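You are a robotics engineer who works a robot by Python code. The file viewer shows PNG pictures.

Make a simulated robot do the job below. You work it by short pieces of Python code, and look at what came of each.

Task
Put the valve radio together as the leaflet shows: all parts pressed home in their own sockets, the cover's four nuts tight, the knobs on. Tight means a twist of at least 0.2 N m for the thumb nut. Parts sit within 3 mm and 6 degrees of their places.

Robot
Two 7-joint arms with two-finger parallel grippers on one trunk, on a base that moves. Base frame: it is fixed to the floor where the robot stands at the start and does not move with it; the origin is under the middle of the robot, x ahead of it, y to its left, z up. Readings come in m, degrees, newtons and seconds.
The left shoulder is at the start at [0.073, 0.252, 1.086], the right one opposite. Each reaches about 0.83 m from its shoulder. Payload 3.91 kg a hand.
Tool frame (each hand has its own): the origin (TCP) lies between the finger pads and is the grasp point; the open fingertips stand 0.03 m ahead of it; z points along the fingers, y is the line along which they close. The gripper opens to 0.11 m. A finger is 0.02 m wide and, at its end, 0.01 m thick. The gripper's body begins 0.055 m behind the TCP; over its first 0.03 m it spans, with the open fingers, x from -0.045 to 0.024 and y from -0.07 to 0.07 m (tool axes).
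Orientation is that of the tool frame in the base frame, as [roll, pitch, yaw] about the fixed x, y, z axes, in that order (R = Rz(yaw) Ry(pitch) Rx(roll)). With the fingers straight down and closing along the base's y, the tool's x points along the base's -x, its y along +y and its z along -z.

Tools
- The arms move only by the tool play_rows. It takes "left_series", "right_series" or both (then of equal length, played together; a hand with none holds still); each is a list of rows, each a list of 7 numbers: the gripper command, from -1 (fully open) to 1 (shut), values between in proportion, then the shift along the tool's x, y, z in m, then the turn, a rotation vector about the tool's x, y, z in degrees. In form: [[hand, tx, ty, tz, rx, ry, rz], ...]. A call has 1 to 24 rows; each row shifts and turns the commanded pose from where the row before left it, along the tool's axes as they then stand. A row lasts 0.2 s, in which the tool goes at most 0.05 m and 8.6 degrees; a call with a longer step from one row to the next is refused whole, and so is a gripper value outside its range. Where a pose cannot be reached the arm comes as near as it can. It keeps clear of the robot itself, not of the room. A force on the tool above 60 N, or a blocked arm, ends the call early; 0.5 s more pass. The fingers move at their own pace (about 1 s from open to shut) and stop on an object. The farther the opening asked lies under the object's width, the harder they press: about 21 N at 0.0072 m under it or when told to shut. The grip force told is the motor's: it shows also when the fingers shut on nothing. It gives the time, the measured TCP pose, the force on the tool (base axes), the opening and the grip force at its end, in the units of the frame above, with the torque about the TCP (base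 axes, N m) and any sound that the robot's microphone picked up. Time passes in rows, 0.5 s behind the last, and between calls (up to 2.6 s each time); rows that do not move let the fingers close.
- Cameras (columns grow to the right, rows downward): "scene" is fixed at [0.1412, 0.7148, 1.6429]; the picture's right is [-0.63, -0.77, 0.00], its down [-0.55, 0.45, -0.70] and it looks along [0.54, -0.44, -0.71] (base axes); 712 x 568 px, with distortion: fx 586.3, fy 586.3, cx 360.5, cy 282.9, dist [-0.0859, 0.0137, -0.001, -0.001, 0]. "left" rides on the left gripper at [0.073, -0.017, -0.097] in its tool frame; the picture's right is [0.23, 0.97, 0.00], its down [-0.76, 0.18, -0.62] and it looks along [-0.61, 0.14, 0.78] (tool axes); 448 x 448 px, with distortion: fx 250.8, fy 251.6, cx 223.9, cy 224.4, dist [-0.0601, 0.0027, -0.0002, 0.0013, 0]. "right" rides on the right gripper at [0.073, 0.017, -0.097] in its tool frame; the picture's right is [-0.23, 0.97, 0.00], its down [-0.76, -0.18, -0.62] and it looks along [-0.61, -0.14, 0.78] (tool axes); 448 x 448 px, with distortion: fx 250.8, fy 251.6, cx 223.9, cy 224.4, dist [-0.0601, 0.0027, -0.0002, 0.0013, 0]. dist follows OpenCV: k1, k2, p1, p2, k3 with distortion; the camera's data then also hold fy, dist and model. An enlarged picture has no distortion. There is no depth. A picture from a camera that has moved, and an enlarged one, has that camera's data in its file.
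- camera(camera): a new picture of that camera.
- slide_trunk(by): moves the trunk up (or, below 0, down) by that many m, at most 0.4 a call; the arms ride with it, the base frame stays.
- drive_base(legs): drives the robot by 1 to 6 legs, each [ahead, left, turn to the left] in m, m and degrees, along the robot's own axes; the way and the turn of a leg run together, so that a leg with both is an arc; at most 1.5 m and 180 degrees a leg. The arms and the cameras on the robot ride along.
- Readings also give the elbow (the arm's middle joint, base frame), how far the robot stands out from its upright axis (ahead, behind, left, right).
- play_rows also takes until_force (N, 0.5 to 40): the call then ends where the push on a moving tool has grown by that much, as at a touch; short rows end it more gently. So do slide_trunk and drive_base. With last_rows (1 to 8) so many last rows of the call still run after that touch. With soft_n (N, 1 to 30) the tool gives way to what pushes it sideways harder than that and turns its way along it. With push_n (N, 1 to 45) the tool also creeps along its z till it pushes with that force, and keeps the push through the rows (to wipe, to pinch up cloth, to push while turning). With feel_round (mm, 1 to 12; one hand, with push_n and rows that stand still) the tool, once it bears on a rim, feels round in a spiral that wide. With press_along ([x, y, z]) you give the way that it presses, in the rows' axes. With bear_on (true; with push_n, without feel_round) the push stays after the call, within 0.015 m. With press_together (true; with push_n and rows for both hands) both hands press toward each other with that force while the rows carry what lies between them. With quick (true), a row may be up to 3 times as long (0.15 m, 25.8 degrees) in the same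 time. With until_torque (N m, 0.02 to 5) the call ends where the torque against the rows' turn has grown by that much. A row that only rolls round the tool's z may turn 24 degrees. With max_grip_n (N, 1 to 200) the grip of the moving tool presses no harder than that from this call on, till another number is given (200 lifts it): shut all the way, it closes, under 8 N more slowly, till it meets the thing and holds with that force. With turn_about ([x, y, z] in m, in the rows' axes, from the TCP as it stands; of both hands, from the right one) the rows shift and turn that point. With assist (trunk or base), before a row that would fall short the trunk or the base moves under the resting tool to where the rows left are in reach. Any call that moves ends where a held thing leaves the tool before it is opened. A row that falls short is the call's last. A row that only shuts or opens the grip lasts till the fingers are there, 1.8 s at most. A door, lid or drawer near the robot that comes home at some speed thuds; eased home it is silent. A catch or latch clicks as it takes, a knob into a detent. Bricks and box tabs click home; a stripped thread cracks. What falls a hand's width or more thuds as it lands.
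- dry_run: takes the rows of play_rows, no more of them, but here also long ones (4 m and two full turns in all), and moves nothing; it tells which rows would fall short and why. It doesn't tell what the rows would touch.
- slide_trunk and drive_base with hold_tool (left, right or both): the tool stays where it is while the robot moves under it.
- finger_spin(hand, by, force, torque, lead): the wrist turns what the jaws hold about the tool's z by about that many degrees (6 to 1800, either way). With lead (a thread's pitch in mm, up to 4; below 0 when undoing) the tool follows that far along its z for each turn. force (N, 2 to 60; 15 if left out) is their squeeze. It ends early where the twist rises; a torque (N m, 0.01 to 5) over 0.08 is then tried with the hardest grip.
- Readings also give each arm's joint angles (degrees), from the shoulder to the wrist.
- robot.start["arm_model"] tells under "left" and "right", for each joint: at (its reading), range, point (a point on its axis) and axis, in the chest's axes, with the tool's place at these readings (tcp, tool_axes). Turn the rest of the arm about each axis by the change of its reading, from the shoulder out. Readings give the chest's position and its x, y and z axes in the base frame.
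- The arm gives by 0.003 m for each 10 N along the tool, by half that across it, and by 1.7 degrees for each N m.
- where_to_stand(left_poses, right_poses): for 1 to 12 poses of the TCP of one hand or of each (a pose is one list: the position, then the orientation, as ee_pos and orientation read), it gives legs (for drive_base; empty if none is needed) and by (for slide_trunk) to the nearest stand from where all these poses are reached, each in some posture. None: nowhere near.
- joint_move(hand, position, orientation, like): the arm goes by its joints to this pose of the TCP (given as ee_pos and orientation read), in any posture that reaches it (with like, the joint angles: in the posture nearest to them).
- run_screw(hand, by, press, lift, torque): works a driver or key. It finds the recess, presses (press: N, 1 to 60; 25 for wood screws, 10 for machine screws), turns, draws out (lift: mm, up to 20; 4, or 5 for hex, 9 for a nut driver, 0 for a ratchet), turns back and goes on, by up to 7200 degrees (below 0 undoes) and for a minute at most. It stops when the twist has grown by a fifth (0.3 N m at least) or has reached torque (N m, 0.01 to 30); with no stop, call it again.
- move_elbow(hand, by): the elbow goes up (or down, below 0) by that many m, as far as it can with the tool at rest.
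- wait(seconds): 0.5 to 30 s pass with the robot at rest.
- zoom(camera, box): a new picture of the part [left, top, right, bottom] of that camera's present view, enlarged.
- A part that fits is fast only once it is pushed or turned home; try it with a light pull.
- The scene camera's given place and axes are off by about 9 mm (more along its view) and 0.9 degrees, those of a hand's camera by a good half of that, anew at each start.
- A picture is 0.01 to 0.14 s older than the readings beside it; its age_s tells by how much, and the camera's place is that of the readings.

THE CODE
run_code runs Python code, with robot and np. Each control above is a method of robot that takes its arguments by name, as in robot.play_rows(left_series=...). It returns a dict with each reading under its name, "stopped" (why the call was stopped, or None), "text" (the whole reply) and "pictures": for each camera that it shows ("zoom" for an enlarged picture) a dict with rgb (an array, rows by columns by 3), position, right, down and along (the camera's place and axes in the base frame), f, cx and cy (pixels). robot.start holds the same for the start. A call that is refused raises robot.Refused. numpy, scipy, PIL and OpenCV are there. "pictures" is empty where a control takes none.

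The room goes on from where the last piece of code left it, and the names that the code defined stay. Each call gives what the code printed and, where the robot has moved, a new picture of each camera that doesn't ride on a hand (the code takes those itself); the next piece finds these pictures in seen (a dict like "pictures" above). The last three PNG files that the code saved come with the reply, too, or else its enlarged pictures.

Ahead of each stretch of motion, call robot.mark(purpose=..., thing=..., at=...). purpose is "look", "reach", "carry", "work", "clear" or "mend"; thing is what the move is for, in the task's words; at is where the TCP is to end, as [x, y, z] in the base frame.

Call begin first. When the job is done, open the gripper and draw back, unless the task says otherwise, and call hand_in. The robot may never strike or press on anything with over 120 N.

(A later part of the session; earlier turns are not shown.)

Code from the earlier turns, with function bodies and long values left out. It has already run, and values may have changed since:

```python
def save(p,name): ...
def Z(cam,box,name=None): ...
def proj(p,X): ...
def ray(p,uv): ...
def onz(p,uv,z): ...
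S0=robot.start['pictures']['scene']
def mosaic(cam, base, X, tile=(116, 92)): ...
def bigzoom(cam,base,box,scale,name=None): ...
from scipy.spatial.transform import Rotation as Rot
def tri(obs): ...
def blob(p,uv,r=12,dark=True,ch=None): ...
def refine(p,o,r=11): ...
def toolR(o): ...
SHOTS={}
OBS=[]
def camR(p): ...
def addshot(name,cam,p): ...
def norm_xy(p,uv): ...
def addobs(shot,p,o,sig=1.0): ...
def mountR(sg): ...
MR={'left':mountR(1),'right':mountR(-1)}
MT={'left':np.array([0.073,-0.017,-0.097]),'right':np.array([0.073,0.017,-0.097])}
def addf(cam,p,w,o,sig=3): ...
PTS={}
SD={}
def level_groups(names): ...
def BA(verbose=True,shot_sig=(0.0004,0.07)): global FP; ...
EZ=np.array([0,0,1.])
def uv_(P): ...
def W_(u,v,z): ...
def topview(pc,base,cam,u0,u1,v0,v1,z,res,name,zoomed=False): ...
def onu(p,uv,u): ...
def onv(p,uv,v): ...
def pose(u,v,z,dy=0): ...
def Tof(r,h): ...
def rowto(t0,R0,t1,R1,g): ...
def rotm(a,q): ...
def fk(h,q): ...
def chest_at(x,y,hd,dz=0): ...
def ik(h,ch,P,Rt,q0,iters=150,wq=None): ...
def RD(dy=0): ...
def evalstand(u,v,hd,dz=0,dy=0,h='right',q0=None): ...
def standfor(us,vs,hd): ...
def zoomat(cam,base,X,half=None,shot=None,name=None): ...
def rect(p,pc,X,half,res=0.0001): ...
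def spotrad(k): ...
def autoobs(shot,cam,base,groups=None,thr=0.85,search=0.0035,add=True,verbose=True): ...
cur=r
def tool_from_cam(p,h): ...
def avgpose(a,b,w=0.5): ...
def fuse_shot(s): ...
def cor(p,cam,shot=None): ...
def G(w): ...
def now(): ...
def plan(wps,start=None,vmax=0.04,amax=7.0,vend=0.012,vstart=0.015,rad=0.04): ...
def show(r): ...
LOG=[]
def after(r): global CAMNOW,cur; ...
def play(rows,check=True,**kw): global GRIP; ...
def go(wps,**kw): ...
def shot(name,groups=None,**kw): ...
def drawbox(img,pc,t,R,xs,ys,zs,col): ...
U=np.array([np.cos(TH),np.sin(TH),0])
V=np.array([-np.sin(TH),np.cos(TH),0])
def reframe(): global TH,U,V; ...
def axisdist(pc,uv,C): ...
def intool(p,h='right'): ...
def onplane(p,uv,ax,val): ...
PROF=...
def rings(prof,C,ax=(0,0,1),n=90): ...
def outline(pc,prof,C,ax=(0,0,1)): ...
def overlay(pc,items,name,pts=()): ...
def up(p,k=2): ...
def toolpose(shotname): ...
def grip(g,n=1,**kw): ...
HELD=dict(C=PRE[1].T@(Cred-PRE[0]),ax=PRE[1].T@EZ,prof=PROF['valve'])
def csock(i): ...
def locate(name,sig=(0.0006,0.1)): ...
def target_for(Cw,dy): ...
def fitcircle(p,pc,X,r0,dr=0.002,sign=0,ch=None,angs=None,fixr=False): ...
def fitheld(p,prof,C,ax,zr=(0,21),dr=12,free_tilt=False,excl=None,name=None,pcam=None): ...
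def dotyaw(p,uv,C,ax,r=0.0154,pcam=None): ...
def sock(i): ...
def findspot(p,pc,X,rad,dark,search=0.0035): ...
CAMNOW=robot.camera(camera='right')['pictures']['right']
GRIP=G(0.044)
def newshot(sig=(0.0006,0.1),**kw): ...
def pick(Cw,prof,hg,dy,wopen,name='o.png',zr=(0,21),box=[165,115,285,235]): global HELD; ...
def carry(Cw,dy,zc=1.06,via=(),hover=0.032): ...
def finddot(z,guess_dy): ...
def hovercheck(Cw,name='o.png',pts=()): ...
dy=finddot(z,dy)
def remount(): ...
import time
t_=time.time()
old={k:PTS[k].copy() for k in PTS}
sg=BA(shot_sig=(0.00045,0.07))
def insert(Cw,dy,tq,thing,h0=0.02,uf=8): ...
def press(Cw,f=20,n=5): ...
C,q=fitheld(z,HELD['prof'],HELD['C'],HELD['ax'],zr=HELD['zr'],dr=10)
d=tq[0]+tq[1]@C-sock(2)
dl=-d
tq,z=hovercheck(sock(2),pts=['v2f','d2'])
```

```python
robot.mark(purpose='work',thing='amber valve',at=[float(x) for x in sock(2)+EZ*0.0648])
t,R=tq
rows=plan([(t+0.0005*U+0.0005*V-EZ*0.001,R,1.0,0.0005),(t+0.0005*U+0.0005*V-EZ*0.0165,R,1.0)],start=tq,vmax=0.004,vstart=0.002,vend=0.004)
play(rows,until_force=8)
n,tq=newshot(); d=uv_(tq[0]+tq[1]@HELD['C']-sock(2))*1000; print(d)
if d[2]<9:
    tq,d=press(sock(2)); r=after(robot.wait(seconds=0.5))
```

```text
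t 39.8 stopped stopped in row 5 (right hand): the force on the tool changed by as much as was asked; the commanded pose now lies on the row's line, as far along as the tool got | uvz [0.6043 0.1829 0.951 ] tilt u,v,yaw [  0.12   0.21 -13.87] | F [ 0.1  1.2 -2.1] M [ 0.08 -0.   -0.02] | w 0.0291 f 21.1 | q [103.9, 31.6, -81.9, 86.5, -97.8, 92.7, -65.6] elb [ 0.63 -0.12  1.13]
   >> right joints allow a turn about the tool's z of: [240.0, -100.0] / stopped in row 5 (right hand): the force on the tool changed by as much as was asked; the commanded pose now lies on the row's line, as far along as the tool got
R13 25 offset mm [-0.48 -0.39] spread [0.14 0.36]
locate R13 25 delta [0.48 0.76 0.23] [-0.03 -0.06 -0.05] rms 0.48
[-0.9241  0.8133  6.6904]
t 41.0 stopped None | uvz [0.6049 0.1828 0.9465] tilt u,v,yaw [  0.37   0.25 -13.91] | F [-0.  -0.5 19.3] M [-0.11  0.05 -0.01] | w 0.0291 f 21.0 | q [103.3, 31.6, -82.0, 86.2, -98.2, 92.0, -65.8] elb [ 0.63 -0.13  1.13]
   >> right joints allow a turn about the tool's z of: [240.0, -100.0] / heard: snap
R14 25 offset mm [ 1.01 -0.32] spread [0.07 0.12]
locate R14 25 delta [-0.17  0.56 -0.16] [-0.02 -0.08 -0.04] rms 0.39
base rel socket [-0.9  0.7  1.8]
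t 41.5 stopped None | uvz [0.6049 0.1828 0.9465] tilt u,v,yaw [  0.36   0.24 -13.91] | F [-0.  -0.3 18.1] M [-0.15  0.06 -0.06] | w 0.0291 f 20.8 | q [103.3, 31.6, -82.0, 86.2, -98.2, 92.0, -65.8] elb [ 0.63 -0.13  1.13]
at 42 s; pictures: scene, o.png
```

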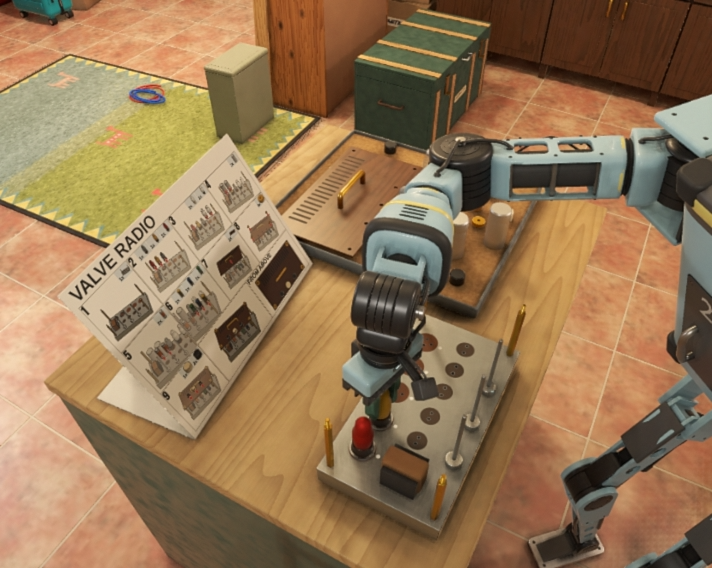

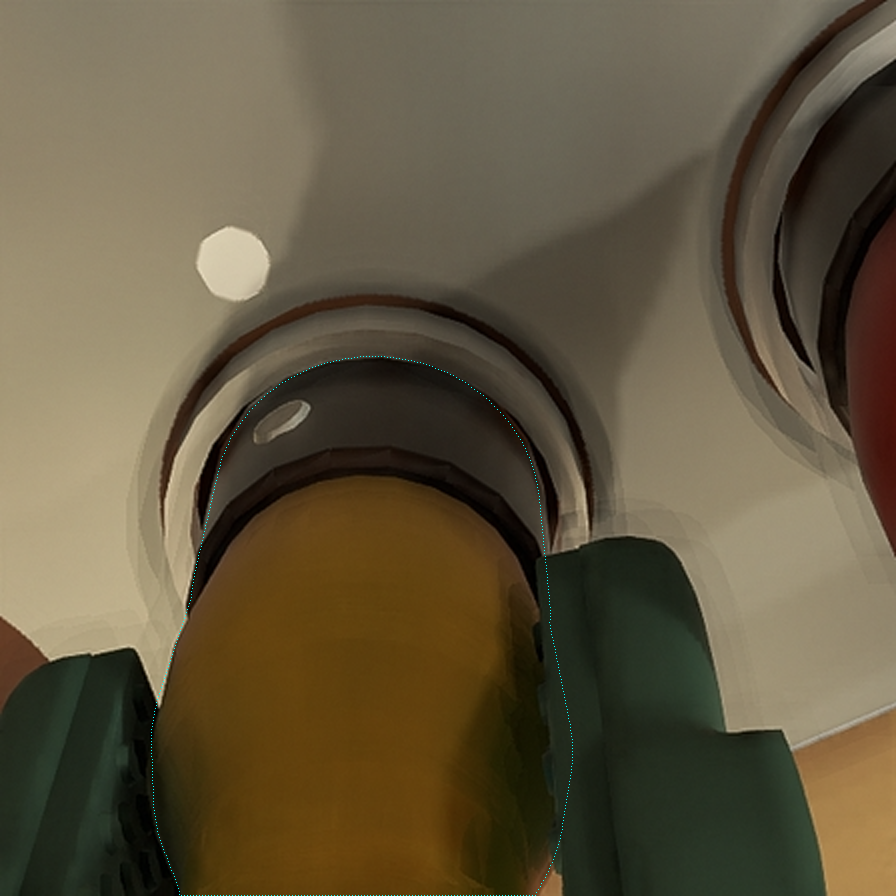

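```python
ZC=0.8603
def leave_and_reach(thing,wrel,Cn,hg,hover,dy,wopen,nextthing,via=(),zc=1.055,rise=0.05):
    """let go, rise, travel and stop over the next part"""
    global GRIP
    t,R=now(); F=max(0,cur['right_wrist_force'][2])
    robot.mark(purpose='clear',thing=thing,at=[float(x) for x in t+EZ*rise])
    rows=[rowto(t,R,t+EZ*0.00035*F,R,G(wrel)),[G(wrel),0,0,0,0,0,0]]; GRIP=G(wrel)
    rows+=plan([(t+EZ*rise,R,G(wrel))],start=(t,R),vmax=0.03,vstart=0.015,vend=0.025)
    play(rows,check=False)
def reach(Cn,hg,hover,dy,wopen,thing,via=(),zc=1.055):
    t,R=now(); robot.mark(purpose='reach',thing=thing,at=[float(x) for x in Cn+EZ*hg])
    zc=max(zc,t[2])
    wps=[(np.r_[t[:2],zc],R,GRIP,0.04)]*(zc>t[2]+0.005)+[(W_(u,v,zc),RD(dy),G(wopen),0.06) for u,v in via]+[(np.r_[Cn[:2],zc],RD(dy),G(wopen),0.06),(Cn+EZ*hover,RD(dy),G(wopen))]
    rows=plan(wps,vmax=0.049,vstart=0.02); print('rows',len(rows)); play(rows)
def leave(thing,wrel,rise=0.055): leave_and_reach(thing,wrel,None,0,0,0,0,None,rise=rise)
def seatcheck(Cw,prof,name='o.png',zr=None):
    n,tq=newshot(); z=up(zoomat('right',CAMNOW,Cw+EZ*prof[-1][0]/2000,60,n)); overlay(cor(z,'right',n),[(prof,Cw,EZ)],name)
def measure(Cw,prof,name='o2.png',dr=20,zr=None):
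    t,R=now(); z=up(zoomat('right',CAMNOW,Cw+EZ*prof[-1][0]/2000,60))
    Ct,q=fitheld(z,prof,R.T@(Cw-t),R.T@EZ,zr=zr or (0,prof[-1][0]),dr=dr,name=name); C=t+R@Ct; print('part',uv_(C),'moved mm',(uv_(C-Cw)*1000).round(1),'in tool',Ct,round(q,2)); return C
leave('amber valve',0.042)
seatcheck(sock(2),PROF['valve'])
Cg=W_(0.7906,-0.2866,ZC)
reach(Cg,0.065,0.108,0,0.05,'grey valve')
Cg=measure(Cg,PROF['valve'])
```

```text
t 43.0 stopped None | uvz [0.6057 0.1824 0.9975] tilt u,v,yaw [ -0.17  -0.2  -13.9 ] | F [-0.2 -0.4 -0.2] M [ 0.01 -0.   -0.01] | w 0.0422 f 0.0 | q [107.8, 31.4, -79.8, 86.8, -94.9, 97.3, -65.1] elb [ 0.63 -0.12  1.15]
   >> right joints allow a turn about the tool's z of: [240.0, -100.0]
R15 27 offset mm [ 0.43 -0.23] spread [0.06 0.06]
locate R15 27 delta [-0.59  0.57  0.46] [ 0.04  0.04 -0.03] rms 0.39
Traceback (most recent call last):
  File "code43", line 25, in <module>
    reach(Cg,0.065,0.108,0,0.05,'grey valve')
    ~~~~~^^^^^^^^^^^^^^^^^^^^^^^^^^^^^^^^^^^^
  File "code43", line 14, in reach
    wps=[(np.r_[t[:2],zc],R,GRIP,0.04)]*(zc>t[2]+0.005)+[(W_(u,v,zc),RD(dy),G(wopen),0.06) for u,v in via]+[(np.r_[Cn[:2],zc],RD(dy),G(wopen),0.06),(Cn+EZ*hover,RD(dy),G(wopen))]
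        ~~~~~~~~~~~~~~~~~~~~~~~~~~~~~~~^^~~~~~~~~~~~~~~
TypeError: can't multiply sequence by non-int of type 'numpy.bool'
at 43 s; pictures: scene, o.png
```

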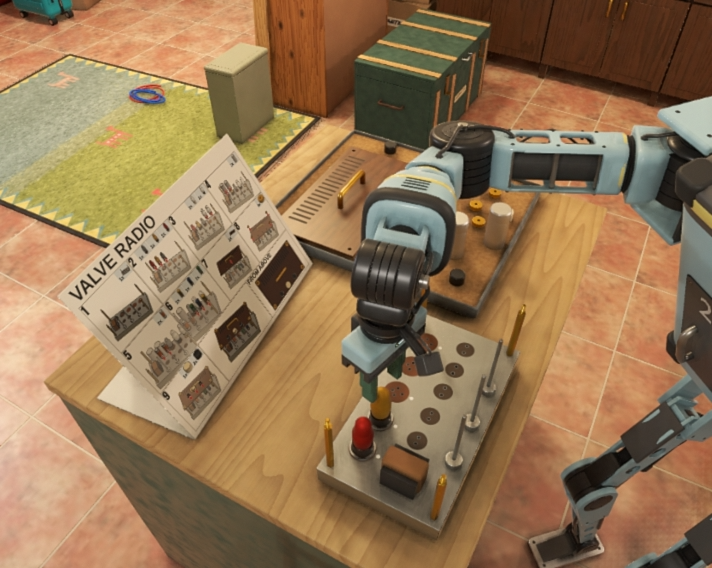

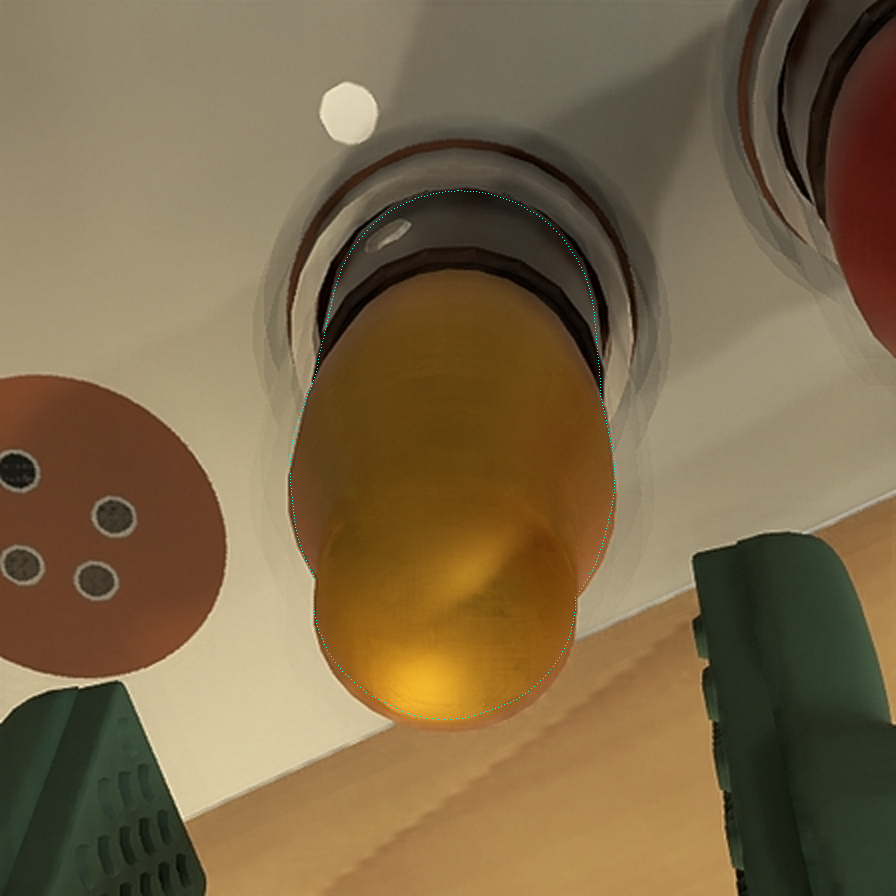

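```python
for k in ('valve','glass'): PROF[k]=[(z_+(1.4 if z_>1 else 0),r_) for z_,r_ in PROF[k]]
def reach(Cn,hg,hover,dy,wopen,thing,via=(),zc=1.055):
    t,R=now(); robot.mark(purpose='reach',thing=thing,at=[float(x) for x in Cn+EZ*hg])
    zc=max(zc,t[2])
    wps=([(np.r_[t[:2],zc],R,GRIP,0.04)] if zc>t[2]+0.005 else [])+[(W_(u,v,zc),RD(dy),G(wopen),0.06) for u,v in via]+[(np.r_[Cn[:2],zc],RD(dy),G(wopen),0.06),(Cn+EZ*hover,RD(dy),G(wopen))]
    rows=plan(wps,vmax=0.049,vstart=0.02); print('rows',len(rows)); play(rows)
reach(Cg,0.065,0.11,0,0.05,'grey valve')
Cg=measure(Cg,PROF['valve'])
```

```text
rows 16
t 46.6 stopped None | uvz [ 0.7887 -0.2866  0.9678] tilt u,v,yaw [-0.17  0.24 -0.41] | F [-0.2  0.4  0.2] M [0.05 0.03 0.01] | w 0.0502 f 0.1 | q [96.7, 98.6, -78.6, 96.3, -88.0, 85.3, -135.4] elb [ 0.55 -0.48  1.18]
   >> right joints allow a turn about the tool's z of: [300.0, -30.0]
part [ 0.7899 -0.2851  0.8603] moved mm [-0.7  1.5 -0. ] in tool [-0.0017  0.0017  0.1075] 0.43
at 47 s; pictures: scene, o2.png
```

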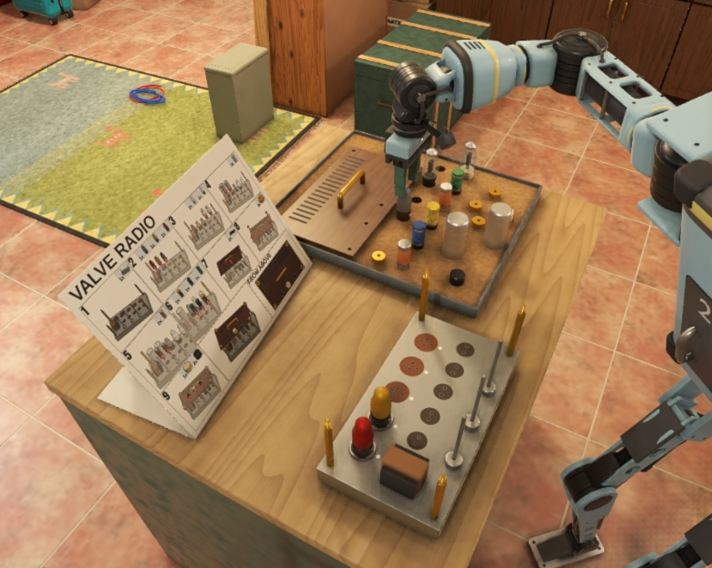

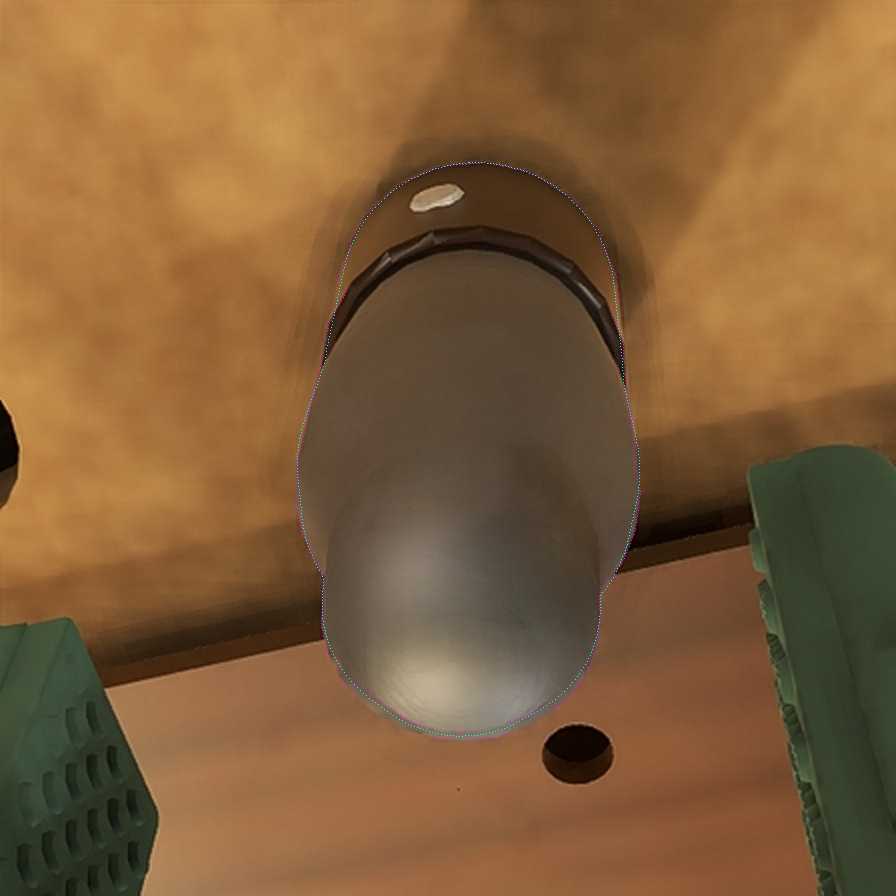

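```python
z=pick(Cg,PROF['valve'],0.065,0,0.048,zr=(0,22),name='o2.png')
dy=finddot(z,0)
robot.mark(purpose='carry',thing='grey valve',at=[float(x) for x in sock(3)+EZ*0.065])
assert 0.027<cur['right_gripper_width']<0.032
play(carry(sock(3),dy,via=[(0.69,-0.02)],hover=0.028))
tq,z=hovercheck(sock(3),pts=['v3f','v3l','v3r','d3']); dy=finddot(z,dy)
```

```text
t 48.4 stopped None | uvz [ 0.79   -0.2857  0.925 ] tilt u,v,yaw [0.37 0.   0.14] | F [ 0.7 -0.7  0.1] M [-0.01 -0.01  0.01] | w 0.0294 f 21.2 | q [93.0, 97.5, -82.3, 95.3, -88.3, 77.4, -135.9] elb [ 0.56 -0.47  1.18]
   >> right joints allow a turn about the tool's z of: [300.0, -30.0]
held [0.0001 0.0001 0.0647] [ 0.0005 -0.0003  0.0647] 0.61
dot [321.9 249.1] [323.7 256.2] height 13.1 tool angle 0.84
rows 18
t 52.5 stopped None | uvz [0.6043 0.1263 0.9718] tilt u,v,yaw [ 0.2  -0.06  0.8 ] | F [ 0.7 -0.5 -0.7] M [-0.01  0.02  0.03] | w 0.0293 f 21.1 | q [102.9, 41.1, -78.6, 99.4, -96.7, 95.7, -77.3] elb [ 0.64 -0.18  1.13]
   >> right joints allow a turn about the tool's z of: [250.0, -90.0]
R16 22 offset mm [ 0.31 -0.6 ] spread [0.06 0.13]
locate R16 22 delta [ 0.22  0.45 -0.15] [ 0.    0.   -0.04] rms 0.5
held [ 0.0005 -0.0003  0.0647] [ 0.0005 -0.0003  0.0647] 0.64
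base rel socket mm [-0.8 -0.5 27.2]
dot [325.4 399.1] [325.7 406.4] height 13.1 tool angle 1.19
at 52 s; pictures: scene, o2.png, o.png
```

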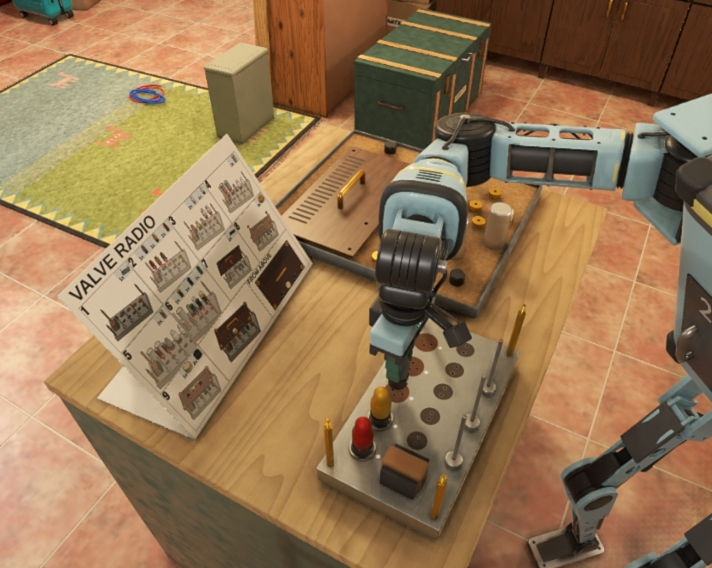

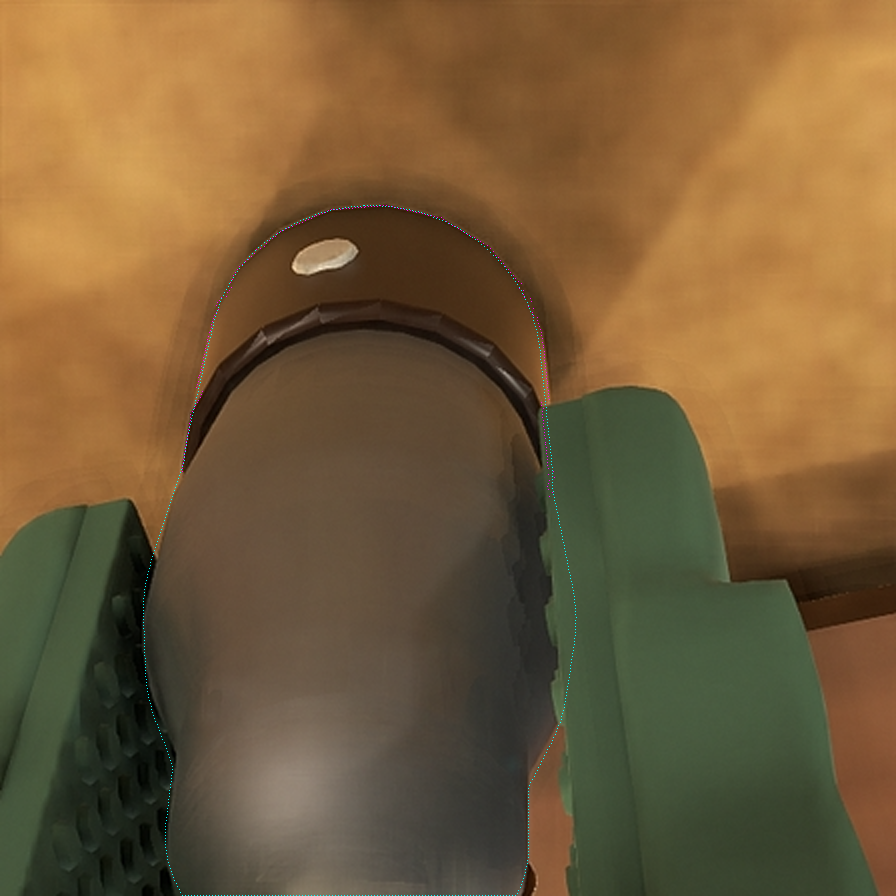

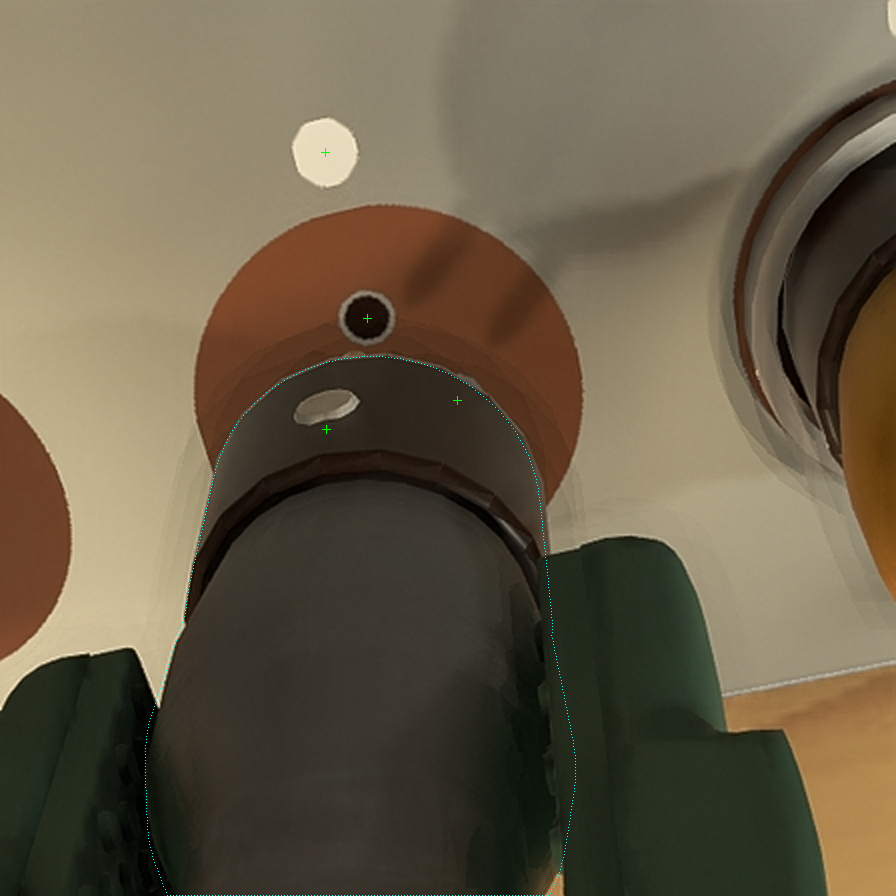

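```python
def lower(Cw,dy,tq,thing,hpin=0.0185,uf=7,gain=0.7,tol=0.0012,hend=-0.001):
    """settle over the holes, then go down to the first resistance"""
    b=target_for(Cw,dy); robot.mark(purpose='work',thing=thing,at=[float(x) for x in b[0]])
    for it in range(3):
        d=tq[0]+tq[1]@HELD['C']-Cw; e=np.r_[d[:2],0]
        if np.linalg.norm(e)<tol: break
        h=max(min(hpin,d[2]-0.001),hpin-0.002)
        a=target_for(Cw+EZ*h+e*(1-0.8),dy)
        go([(a[0],a[1],1.0)],start=tq,vmax=0.006,vstart=0.005,vend=0.003,check=False)
        n,tq=newshot(verbose=False); print('  base rel socket',(uv_(tq[0]+tq[1]@HELD['C']-Cw)*1000).round(1))
    d=tq[0]+tq[1]@HELD['C']-Cw; e=np.r_[d[:2],0]*(1-gain)
    a=target_for(Cw+EZ*min(hpin,d[2]-0.001)+e,dy); b=target_for(Cw+EZ*hend+e,dy)
    go([(a[0],a[1],1.0,0.001),(b[0],b[1],1.0)],start=tq,vmax=0.005,vstart=0.004,vend=0.004,until_force=uf,check=False)
    n,tq=newshot(verbose=False); d=uv_(tq[0]+tq[1]@HELD['C']-Cw)*1000; print('  base rel socket',d.round(1)); return tq,d
tq,d=lower(sock(3),dy,tq,'grey valve')
if d[2]<9: tq,d=press(sock(3))
```

```text
t 54.5 stopped stopped in row 7 (right hand): the force on the tool changed by as much as was asked; the commanded pose now lies on the row's line, as far along as the tool got | uvz [0.6048 0.1273 0.9506] tilt u,v,yaw [0.04 0.05 1.26] | F [-0.2  0.4 -2.6] M [-0.08 -0.03 -0.04] | w 0.0293 f 20.8 | q [101.0, 40.8, -79.5, 98.6, -98.4, 94.0, -78.2] elb [ 0.64 -0.18  1.12]
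   >> right joints allow a turn about the tool's z of: [250.0, -90.0] / stopped in row 7 (right hand): the force on the tool changed by as much as was asked; the commanded pose now lies on the row's line, as far along as the tool got
locate R17 20 delta [ 0.01  0.32 -0.07] [-0.06 -0.04  0.01] rms 0.43
  base rel socket [-0.5  0.   6.1]
t 55.6 stopped None | uvz [0.6051 0.1269 0.9462] tilt u,v,yaw [0.15 0.05 1.21] | F [ 0.8 -5.6 19.3] M [-0.36  0.02  0.  ] | w 0.0293 f 20.6 | q [100.3, 40.8, -79.6, 98.3, -99.0, 93.3, -78.5] elb [ 0.65 -0.18  1.12]
   >> right joints allow a turn about the tool's z of: [260.0, -90.0] / heard: snap
R18 15 offset mm [ 0.55 -0.53] spread [0.19 0.37]
locate R18 15 delta [-0.28  0.27 -0.88] [ 0.08 -0.   -0.04] rms 0.38
base rel socket [-0.5  0.   0.8]
at 56 s; pictures: scene, o.png
```

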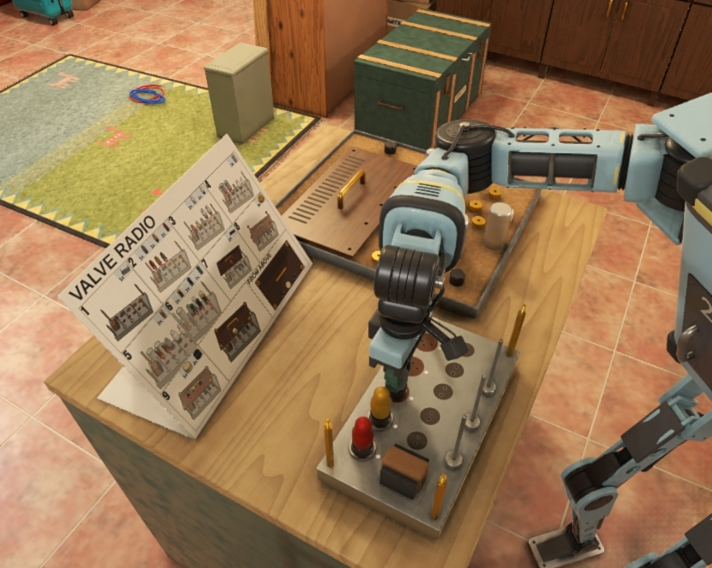

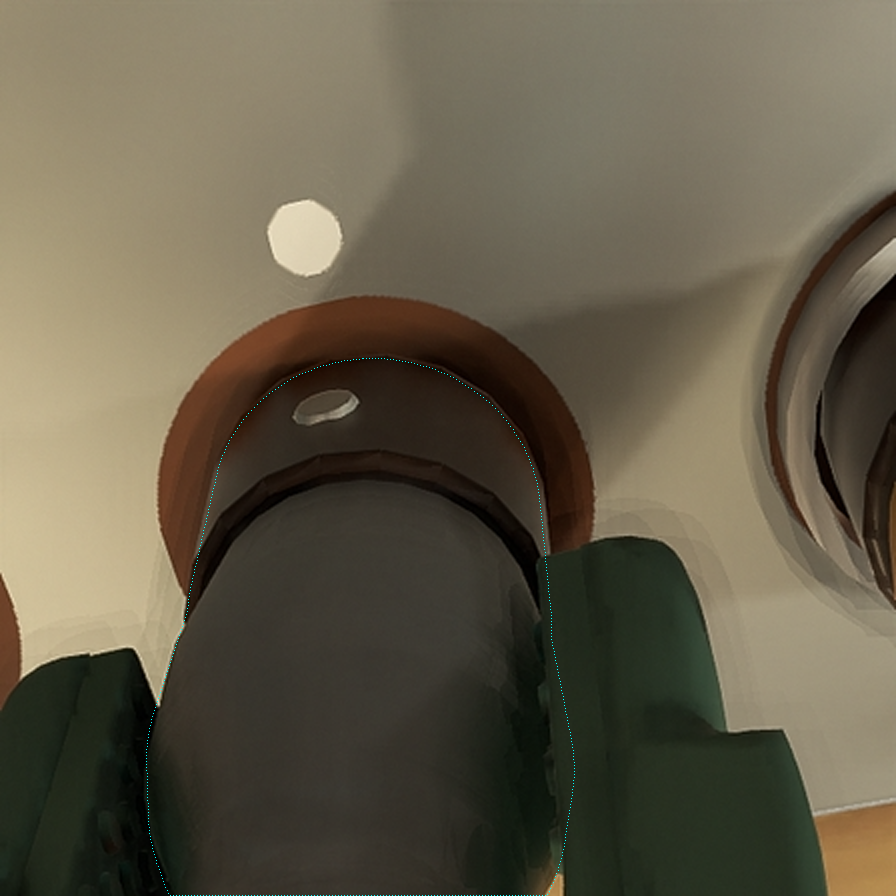

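```python
leave('grey valve',0.042)
seatcheck(sock(3),PROF['valve'])
Cg=W_(0.7906,-0.4222,ZC)
reach(Cg,0.068,0.122,-8,0.054,'glass valve with black base')
Cg=measure(Cg,PROF['glass'])
zs=zoomat('scene',S0,sock(2)+EZ*0.03,70,name='zs.png')
```

```text
t 57.0 stopped None | uvz [0.6041 0.1287 0.9972] tilt u,v,yaw [0.13 0.06 1.23] | F [-0.1  0.  -0.7] M [0.01 0.01 0.  ] | w 0.0422 f 0.0 | q [104.9, 40.5, -76.8, 98.8, -94.8, 98.6, -77.6] elb [ 0.65 -0.18  1.14]
   >> right joints allow a turn about the tool's z of: [250.0, -90.0]
R19 23 offset mm [-0.58 -0.38] spread [0.14 0.23]
locate R19 23 delta [0.29 0.36 0.46] [ 0.08 -0.04 -0.07] rms 0.44
rows 17
t 61.0 stopped None | uvz [ 0.7923 -0.4225  0.9799] tilt u,v,yaw [ 0.41 -0.05 -8.1 ] | F [ 0.6 -0.1  0.3] M [-0.02 -0.01  0.03] | w 0.0533 f 0.0 | q [101.5, 109.5, -83.9, 86.4, -85.5, 85.2, -148.7] elb [ 0.5  -0.52  1.2 ]
   >> right joints allow a turn about the tool's z of: [320.0, -20.0]
part [ 0.7898 -0.4222  0.8603] moved mm [-0.8  0.  -0. ] in tool [ 0.0026 -0.0009  0.1196] 0.45
at 61 s; pictures: scene, o.png, o2.png, zs.png
```

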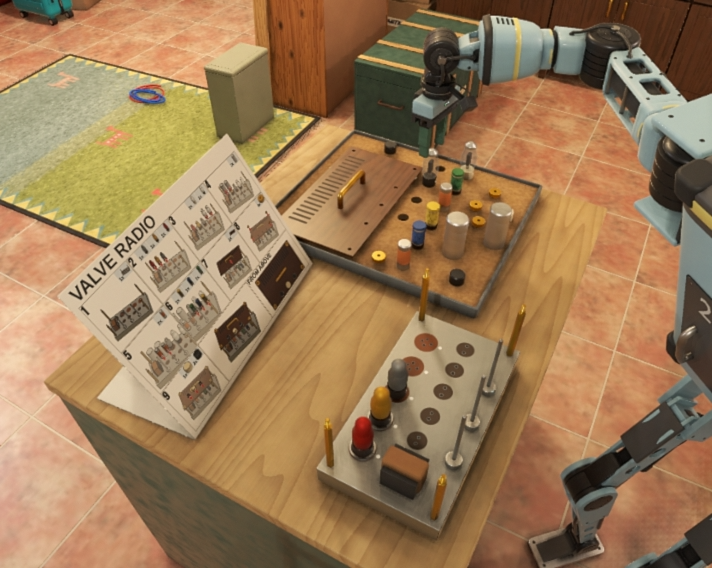

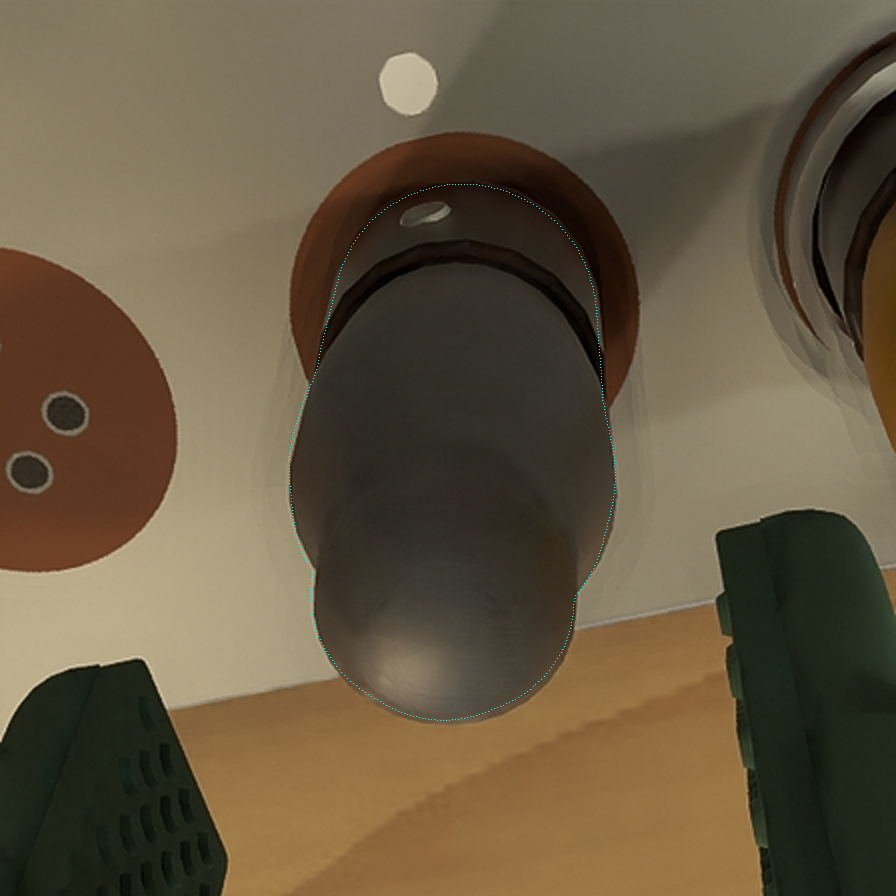

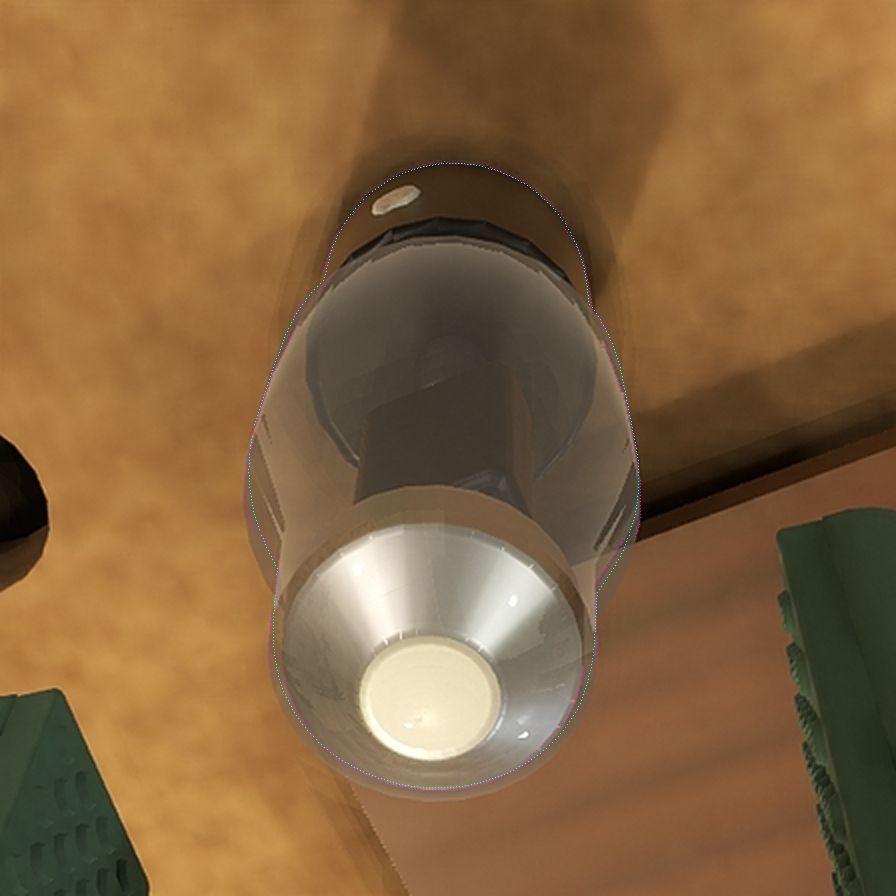

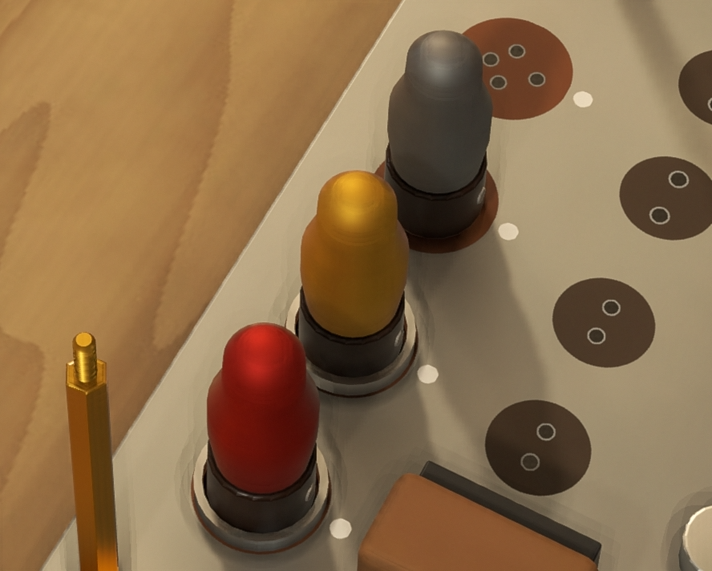

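```python
z=pick(Cg,PROF['glass'],0.068,-8,0.054,zr=(0,20),name='o2.png')
dy=finddot(z,-8)
robot.mark(purpose='carry',thing='glass valve with black base',at=[float(x) for x in sock(4)+EZ*0.068])
assert 0.031<cur['right_gripper_width']<0.038
play(carry(sock(4),dy,zc=1.105,hover=0.028))
tq,z=hovercheck(sock(4),pts=['v4f','v4l','v4r','d4']); dy=finddot(z,dy)
```

```text
t 63.6 stopped None | uvz [ 0.7901 -0.4226  0.928 ] tilt u,v,yaw [-0.09  0.17 -7.94] | F [0.5 0.1 0.6] M [-0.01 -0.02  0.03] | w 0.0344 f 21.0 | q [102.9, 107.9, -94.5, 85.8, -85.9, 76.8, -148.4] elb [ 0.51 -0.51  1.19]
   >> right joints allow a turn about the tool's z of: [320.0, -20.0]
held [0.0002 0.0005 0.0677] [0.0005 0.0001 0.0677] 0.57
dot [301.8 241.6] [301.1 248.1] height 13.0 tool angle -7.87
rows 21
t 68.2 stopped None | uvz [0.6036 0.0702 0.9758] tilt u,v,yaw [-0.15  0.21 -7.91] | F [ 1.2  0.6 -0.6] M [-0.01 -0.01  0.02] | w 0.0344 f 21.3 | q [107.4, 51.1, -82.6, 110.2, -92.5, 93.8, -66.8] elb [ 0.65 -0.23  1.15]
   >> right joints allow a turn about the tool's z of: [240.0, -100.0]
R20 17 offset mm [1.   0.27] spread [0.15 0.08]
locate R20 17 delta [-0.32  0.08  0.07] [-0.02  0.02 -0.15] rms 0.54
held [0.0005 0.0001 0.0677] [0.0006 0.     0.0677] 0.45
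base rel socket mm [-2.6 -1.1 28.4]
dot [301.9 391.4] [302.6 397.9] height 13.1 tool angle -7.23
at 68 s; pictures: scene, o2.png, o.png
```

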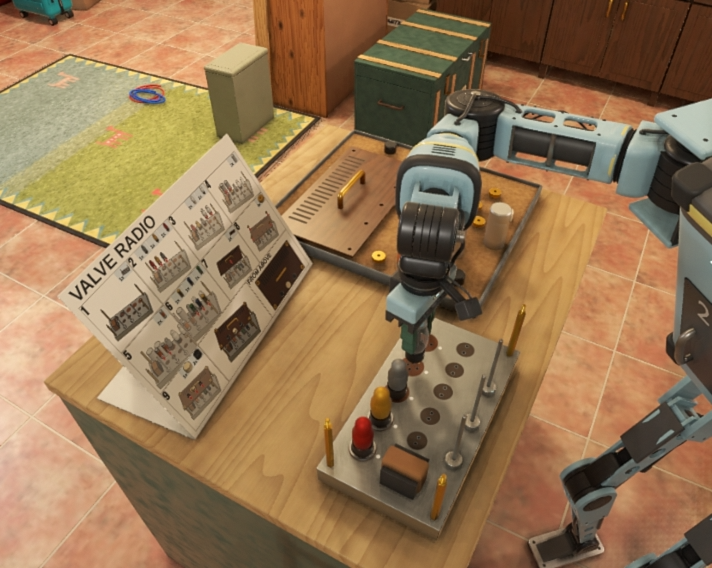

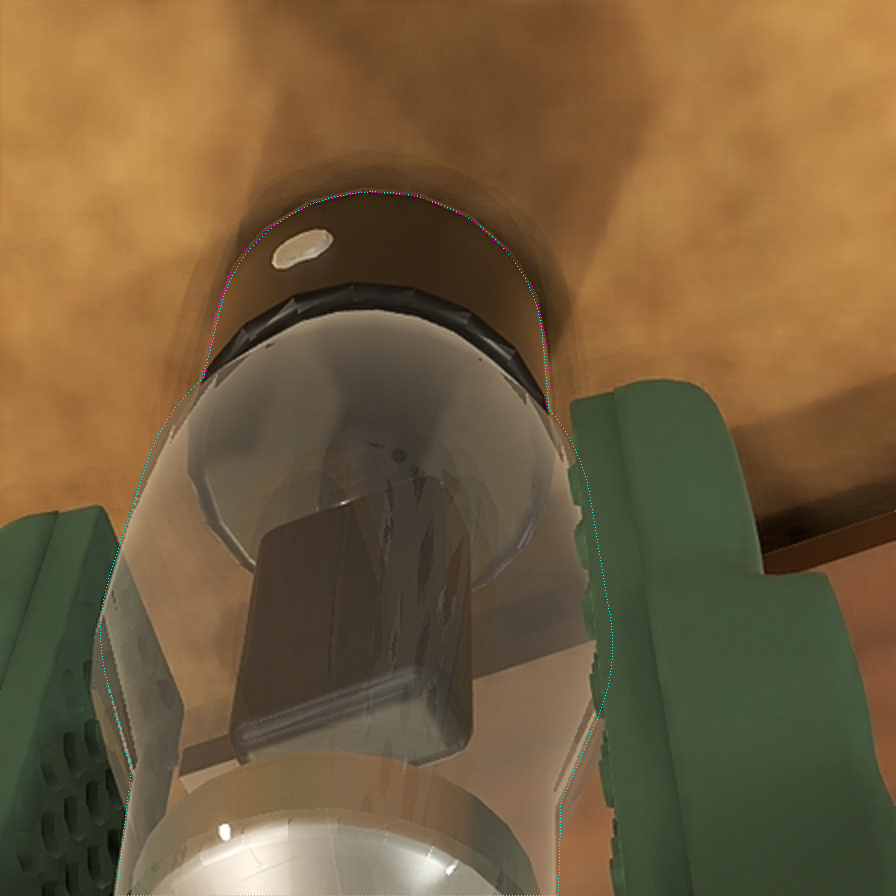

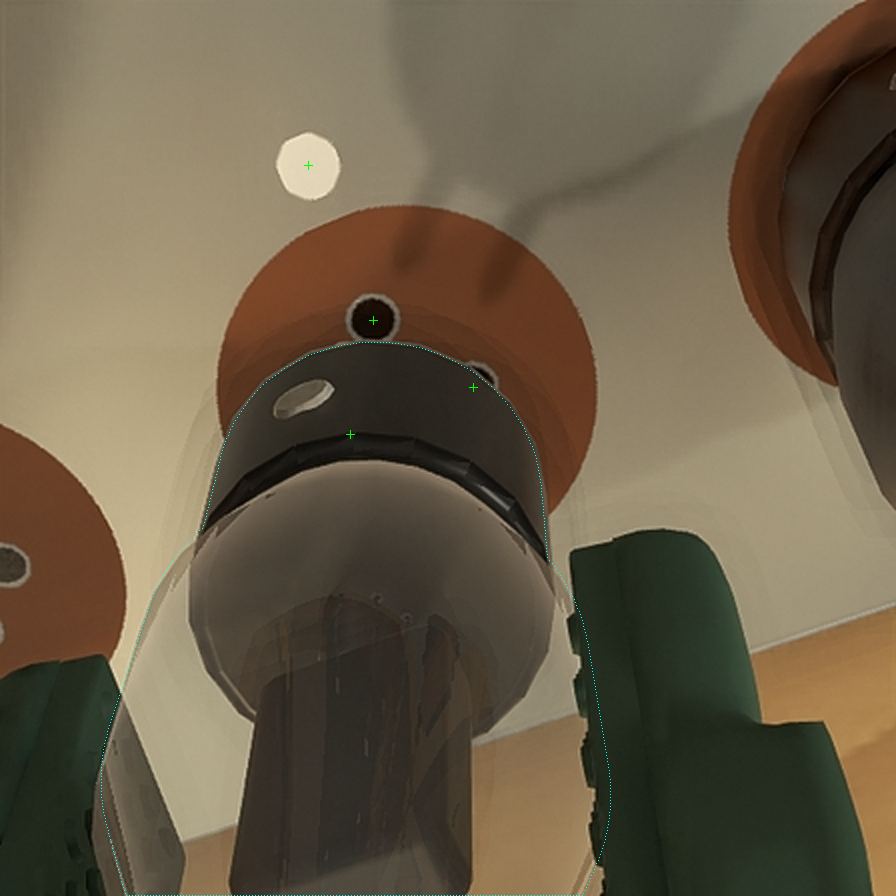

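```python
tq,d=lower(sock(4),-7.5,tq,'glass valve with black base')
if d[2]<9: tq,d=press(sock(4))
```

```text
t 69.3 stopped None | uvz [0.6054 0.072  0.9658] tilt u,v,yaw [-0.09  0.17 -6.92] | F [ 0.9  0.1 -0.5] M [-0.04 -0.    0.01] | w 0.0344 f 21.1 | q [106.4, 51.0, -83.0, 109.5, -93.6, 92.9, -68.5] elb [ 0.65 -0.23  1.14]
   >> right joints allow a turn about the tool's z of: [240.0, -100.0]
locate R21 14 delta [ 0.6  -0.42 -0.04] [-0.03 -0.07 -0.14] rms 0.48
  base rel socket [ 0.5  0.1 18.3]
t 70.8 stopped stopped in row 5 (right hand): the force on the tool changed by as much as was asked; the commanded pose now lies on the row's line, as far along as the tool got | uvz [0.606  0.072  0.9526] tilt u,v,yaw [-0.4   0.35 -7.44] | F [-1.3 -1.  -2.7] M [-0.08  0.13 -0.02] | w 0.0344 f 21.0 | q [105.0, 50.8, -83.4, 109.1, -94.6, 91.8, -68.2] elb [ 0.65 -0.23  1.14]
   >> right joints allow a turn about the tool's z of: [240.0, -100.0] / stopped in row 5 (right hand): the force on the tool changed by as much as was asked; the commanded pose now lies on the row's line, as far along as the tool got
locate R22 15 delta [-0.3  -0.22  0.23] [-0.02  0.03 -0.08] rms 0.6
  base rel socket [-0.3  0.2  5.3]
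t 72.0 stopped None | uvz [0.6057 0.0718 0.949 ] tilt u,v,yaw [-0.26  0.22 -7.47] | F [-2.8 -3.2 18.9] M [-0.37  0.15  0.01] | w 0.0344 f 21.2 | q [104.4, 50.7, -83.6, 108.9, -95.4, 91.4, -68.3] elb [ 0.65 -0.23  1.13]
   >> right joints allow a turn about the tool's z of: [240.0, -100.0] / heard: snap
R23 11 offset mm [ 1.04 -0.32] spread [0.29 0.47]
locate R23 11 delta [-0.51  0.07 -0.84] [-0.03 -0.1  -0.1 ] rms 1.15
base rel socket [-0.3  0.2  0.8]
at 72 s; pictures: scene, o.png
```

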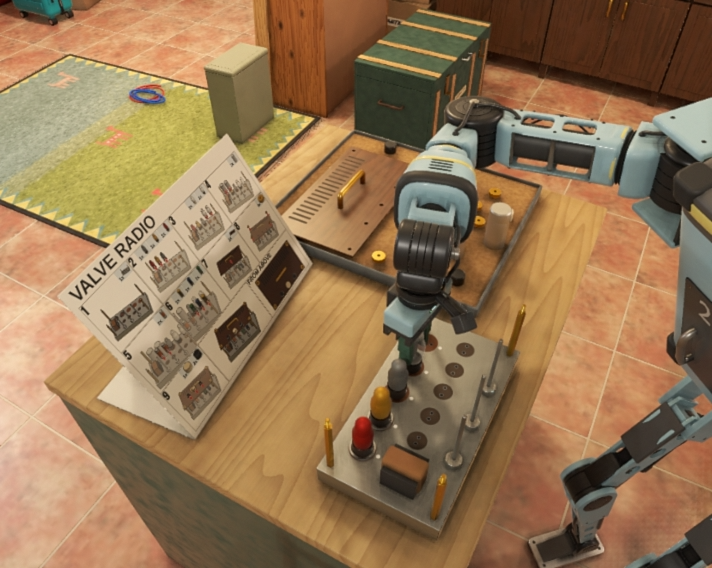

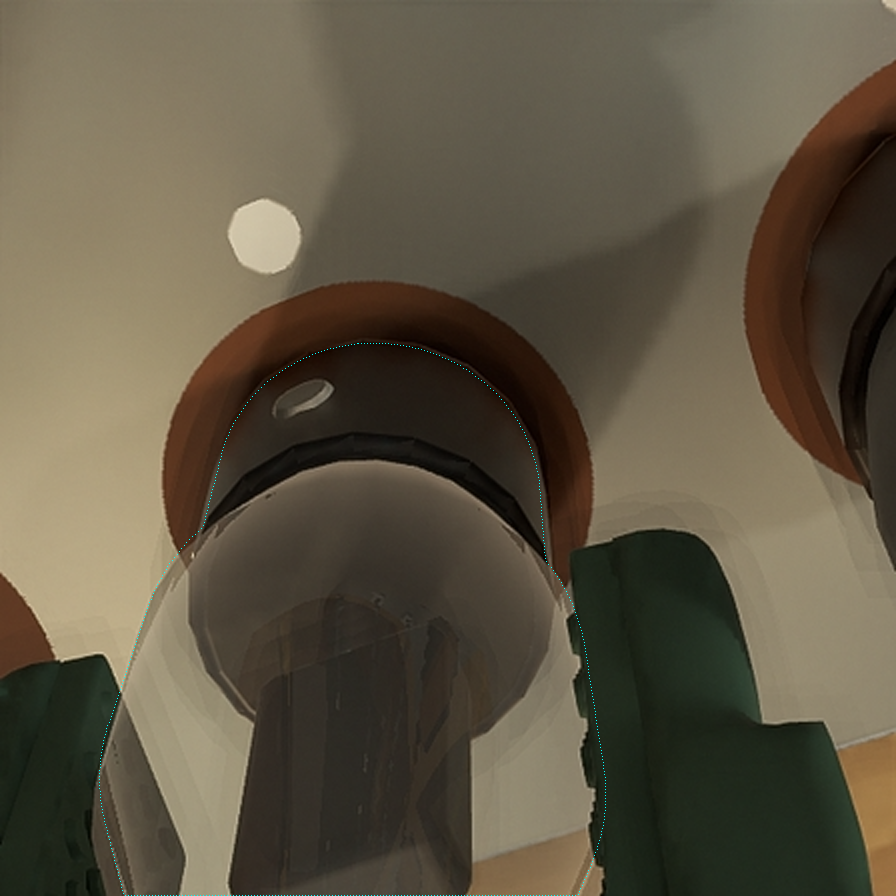

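```python
leave('glass valve with black base',0.045,rise=0.06)
seatcheck(sock(4),PROF['glass'])
Cg=W_(0.7258,-0.4900,ZC)
reach(Cg,0.068,0.122,-13,0.054,'glass valve with cream base')
Cg=measure(Cg,PROF['glass'])
```

```text
t 73.4 stopped None | uvz [0.6065 0.0729 1.005 ] tilt u,v,yaw [ 0.23  0.   -7.49] | F [ 0.2 -0.1  0.5] M [-0.01  0.01  0.01] | w 0.045 f 0.0 | q [109.2, 50.8, -79.7, 109.5, -90.4, 97.2, -67.7] elb [ 0.65 -0.23  1.16]
   >> right joints allow a turn about the tool's z of: [240.0, -100.0]
R24 16 offset mm [0.82 0.92] spread [0.11 0.15]
locate R24 16 delta [ 0.01 -0.69  0.11] [-0.04 -0.02 -0.08] rms 0.46
rows 17
t 77.2 stopped None | uvz [ 0.7247 -0.4923  0.984 ] tilt u,v,yaw [ -0.3    0.08 -13.14] | F [-0.1 -0.2 -0.1] M [-0.01  0.    0.01] | w 0.0534 f 0.0 | q [109.5, 124.0, -88.1, 94.7, -88.1, 88.6, -149.9] elb [ 0.42 -0.55  1.18]
   >> right joints allow a turn about the tool's z of: [320.0, -20.0]
part [ 0.7265 -0.4894  0.8603] moved mm [ 0.7  0.6 -0. ] in tool [-0.0012  0.0038  0.1237] 0.43
at 77 s; pictures: scene, o.png, o2.png
```

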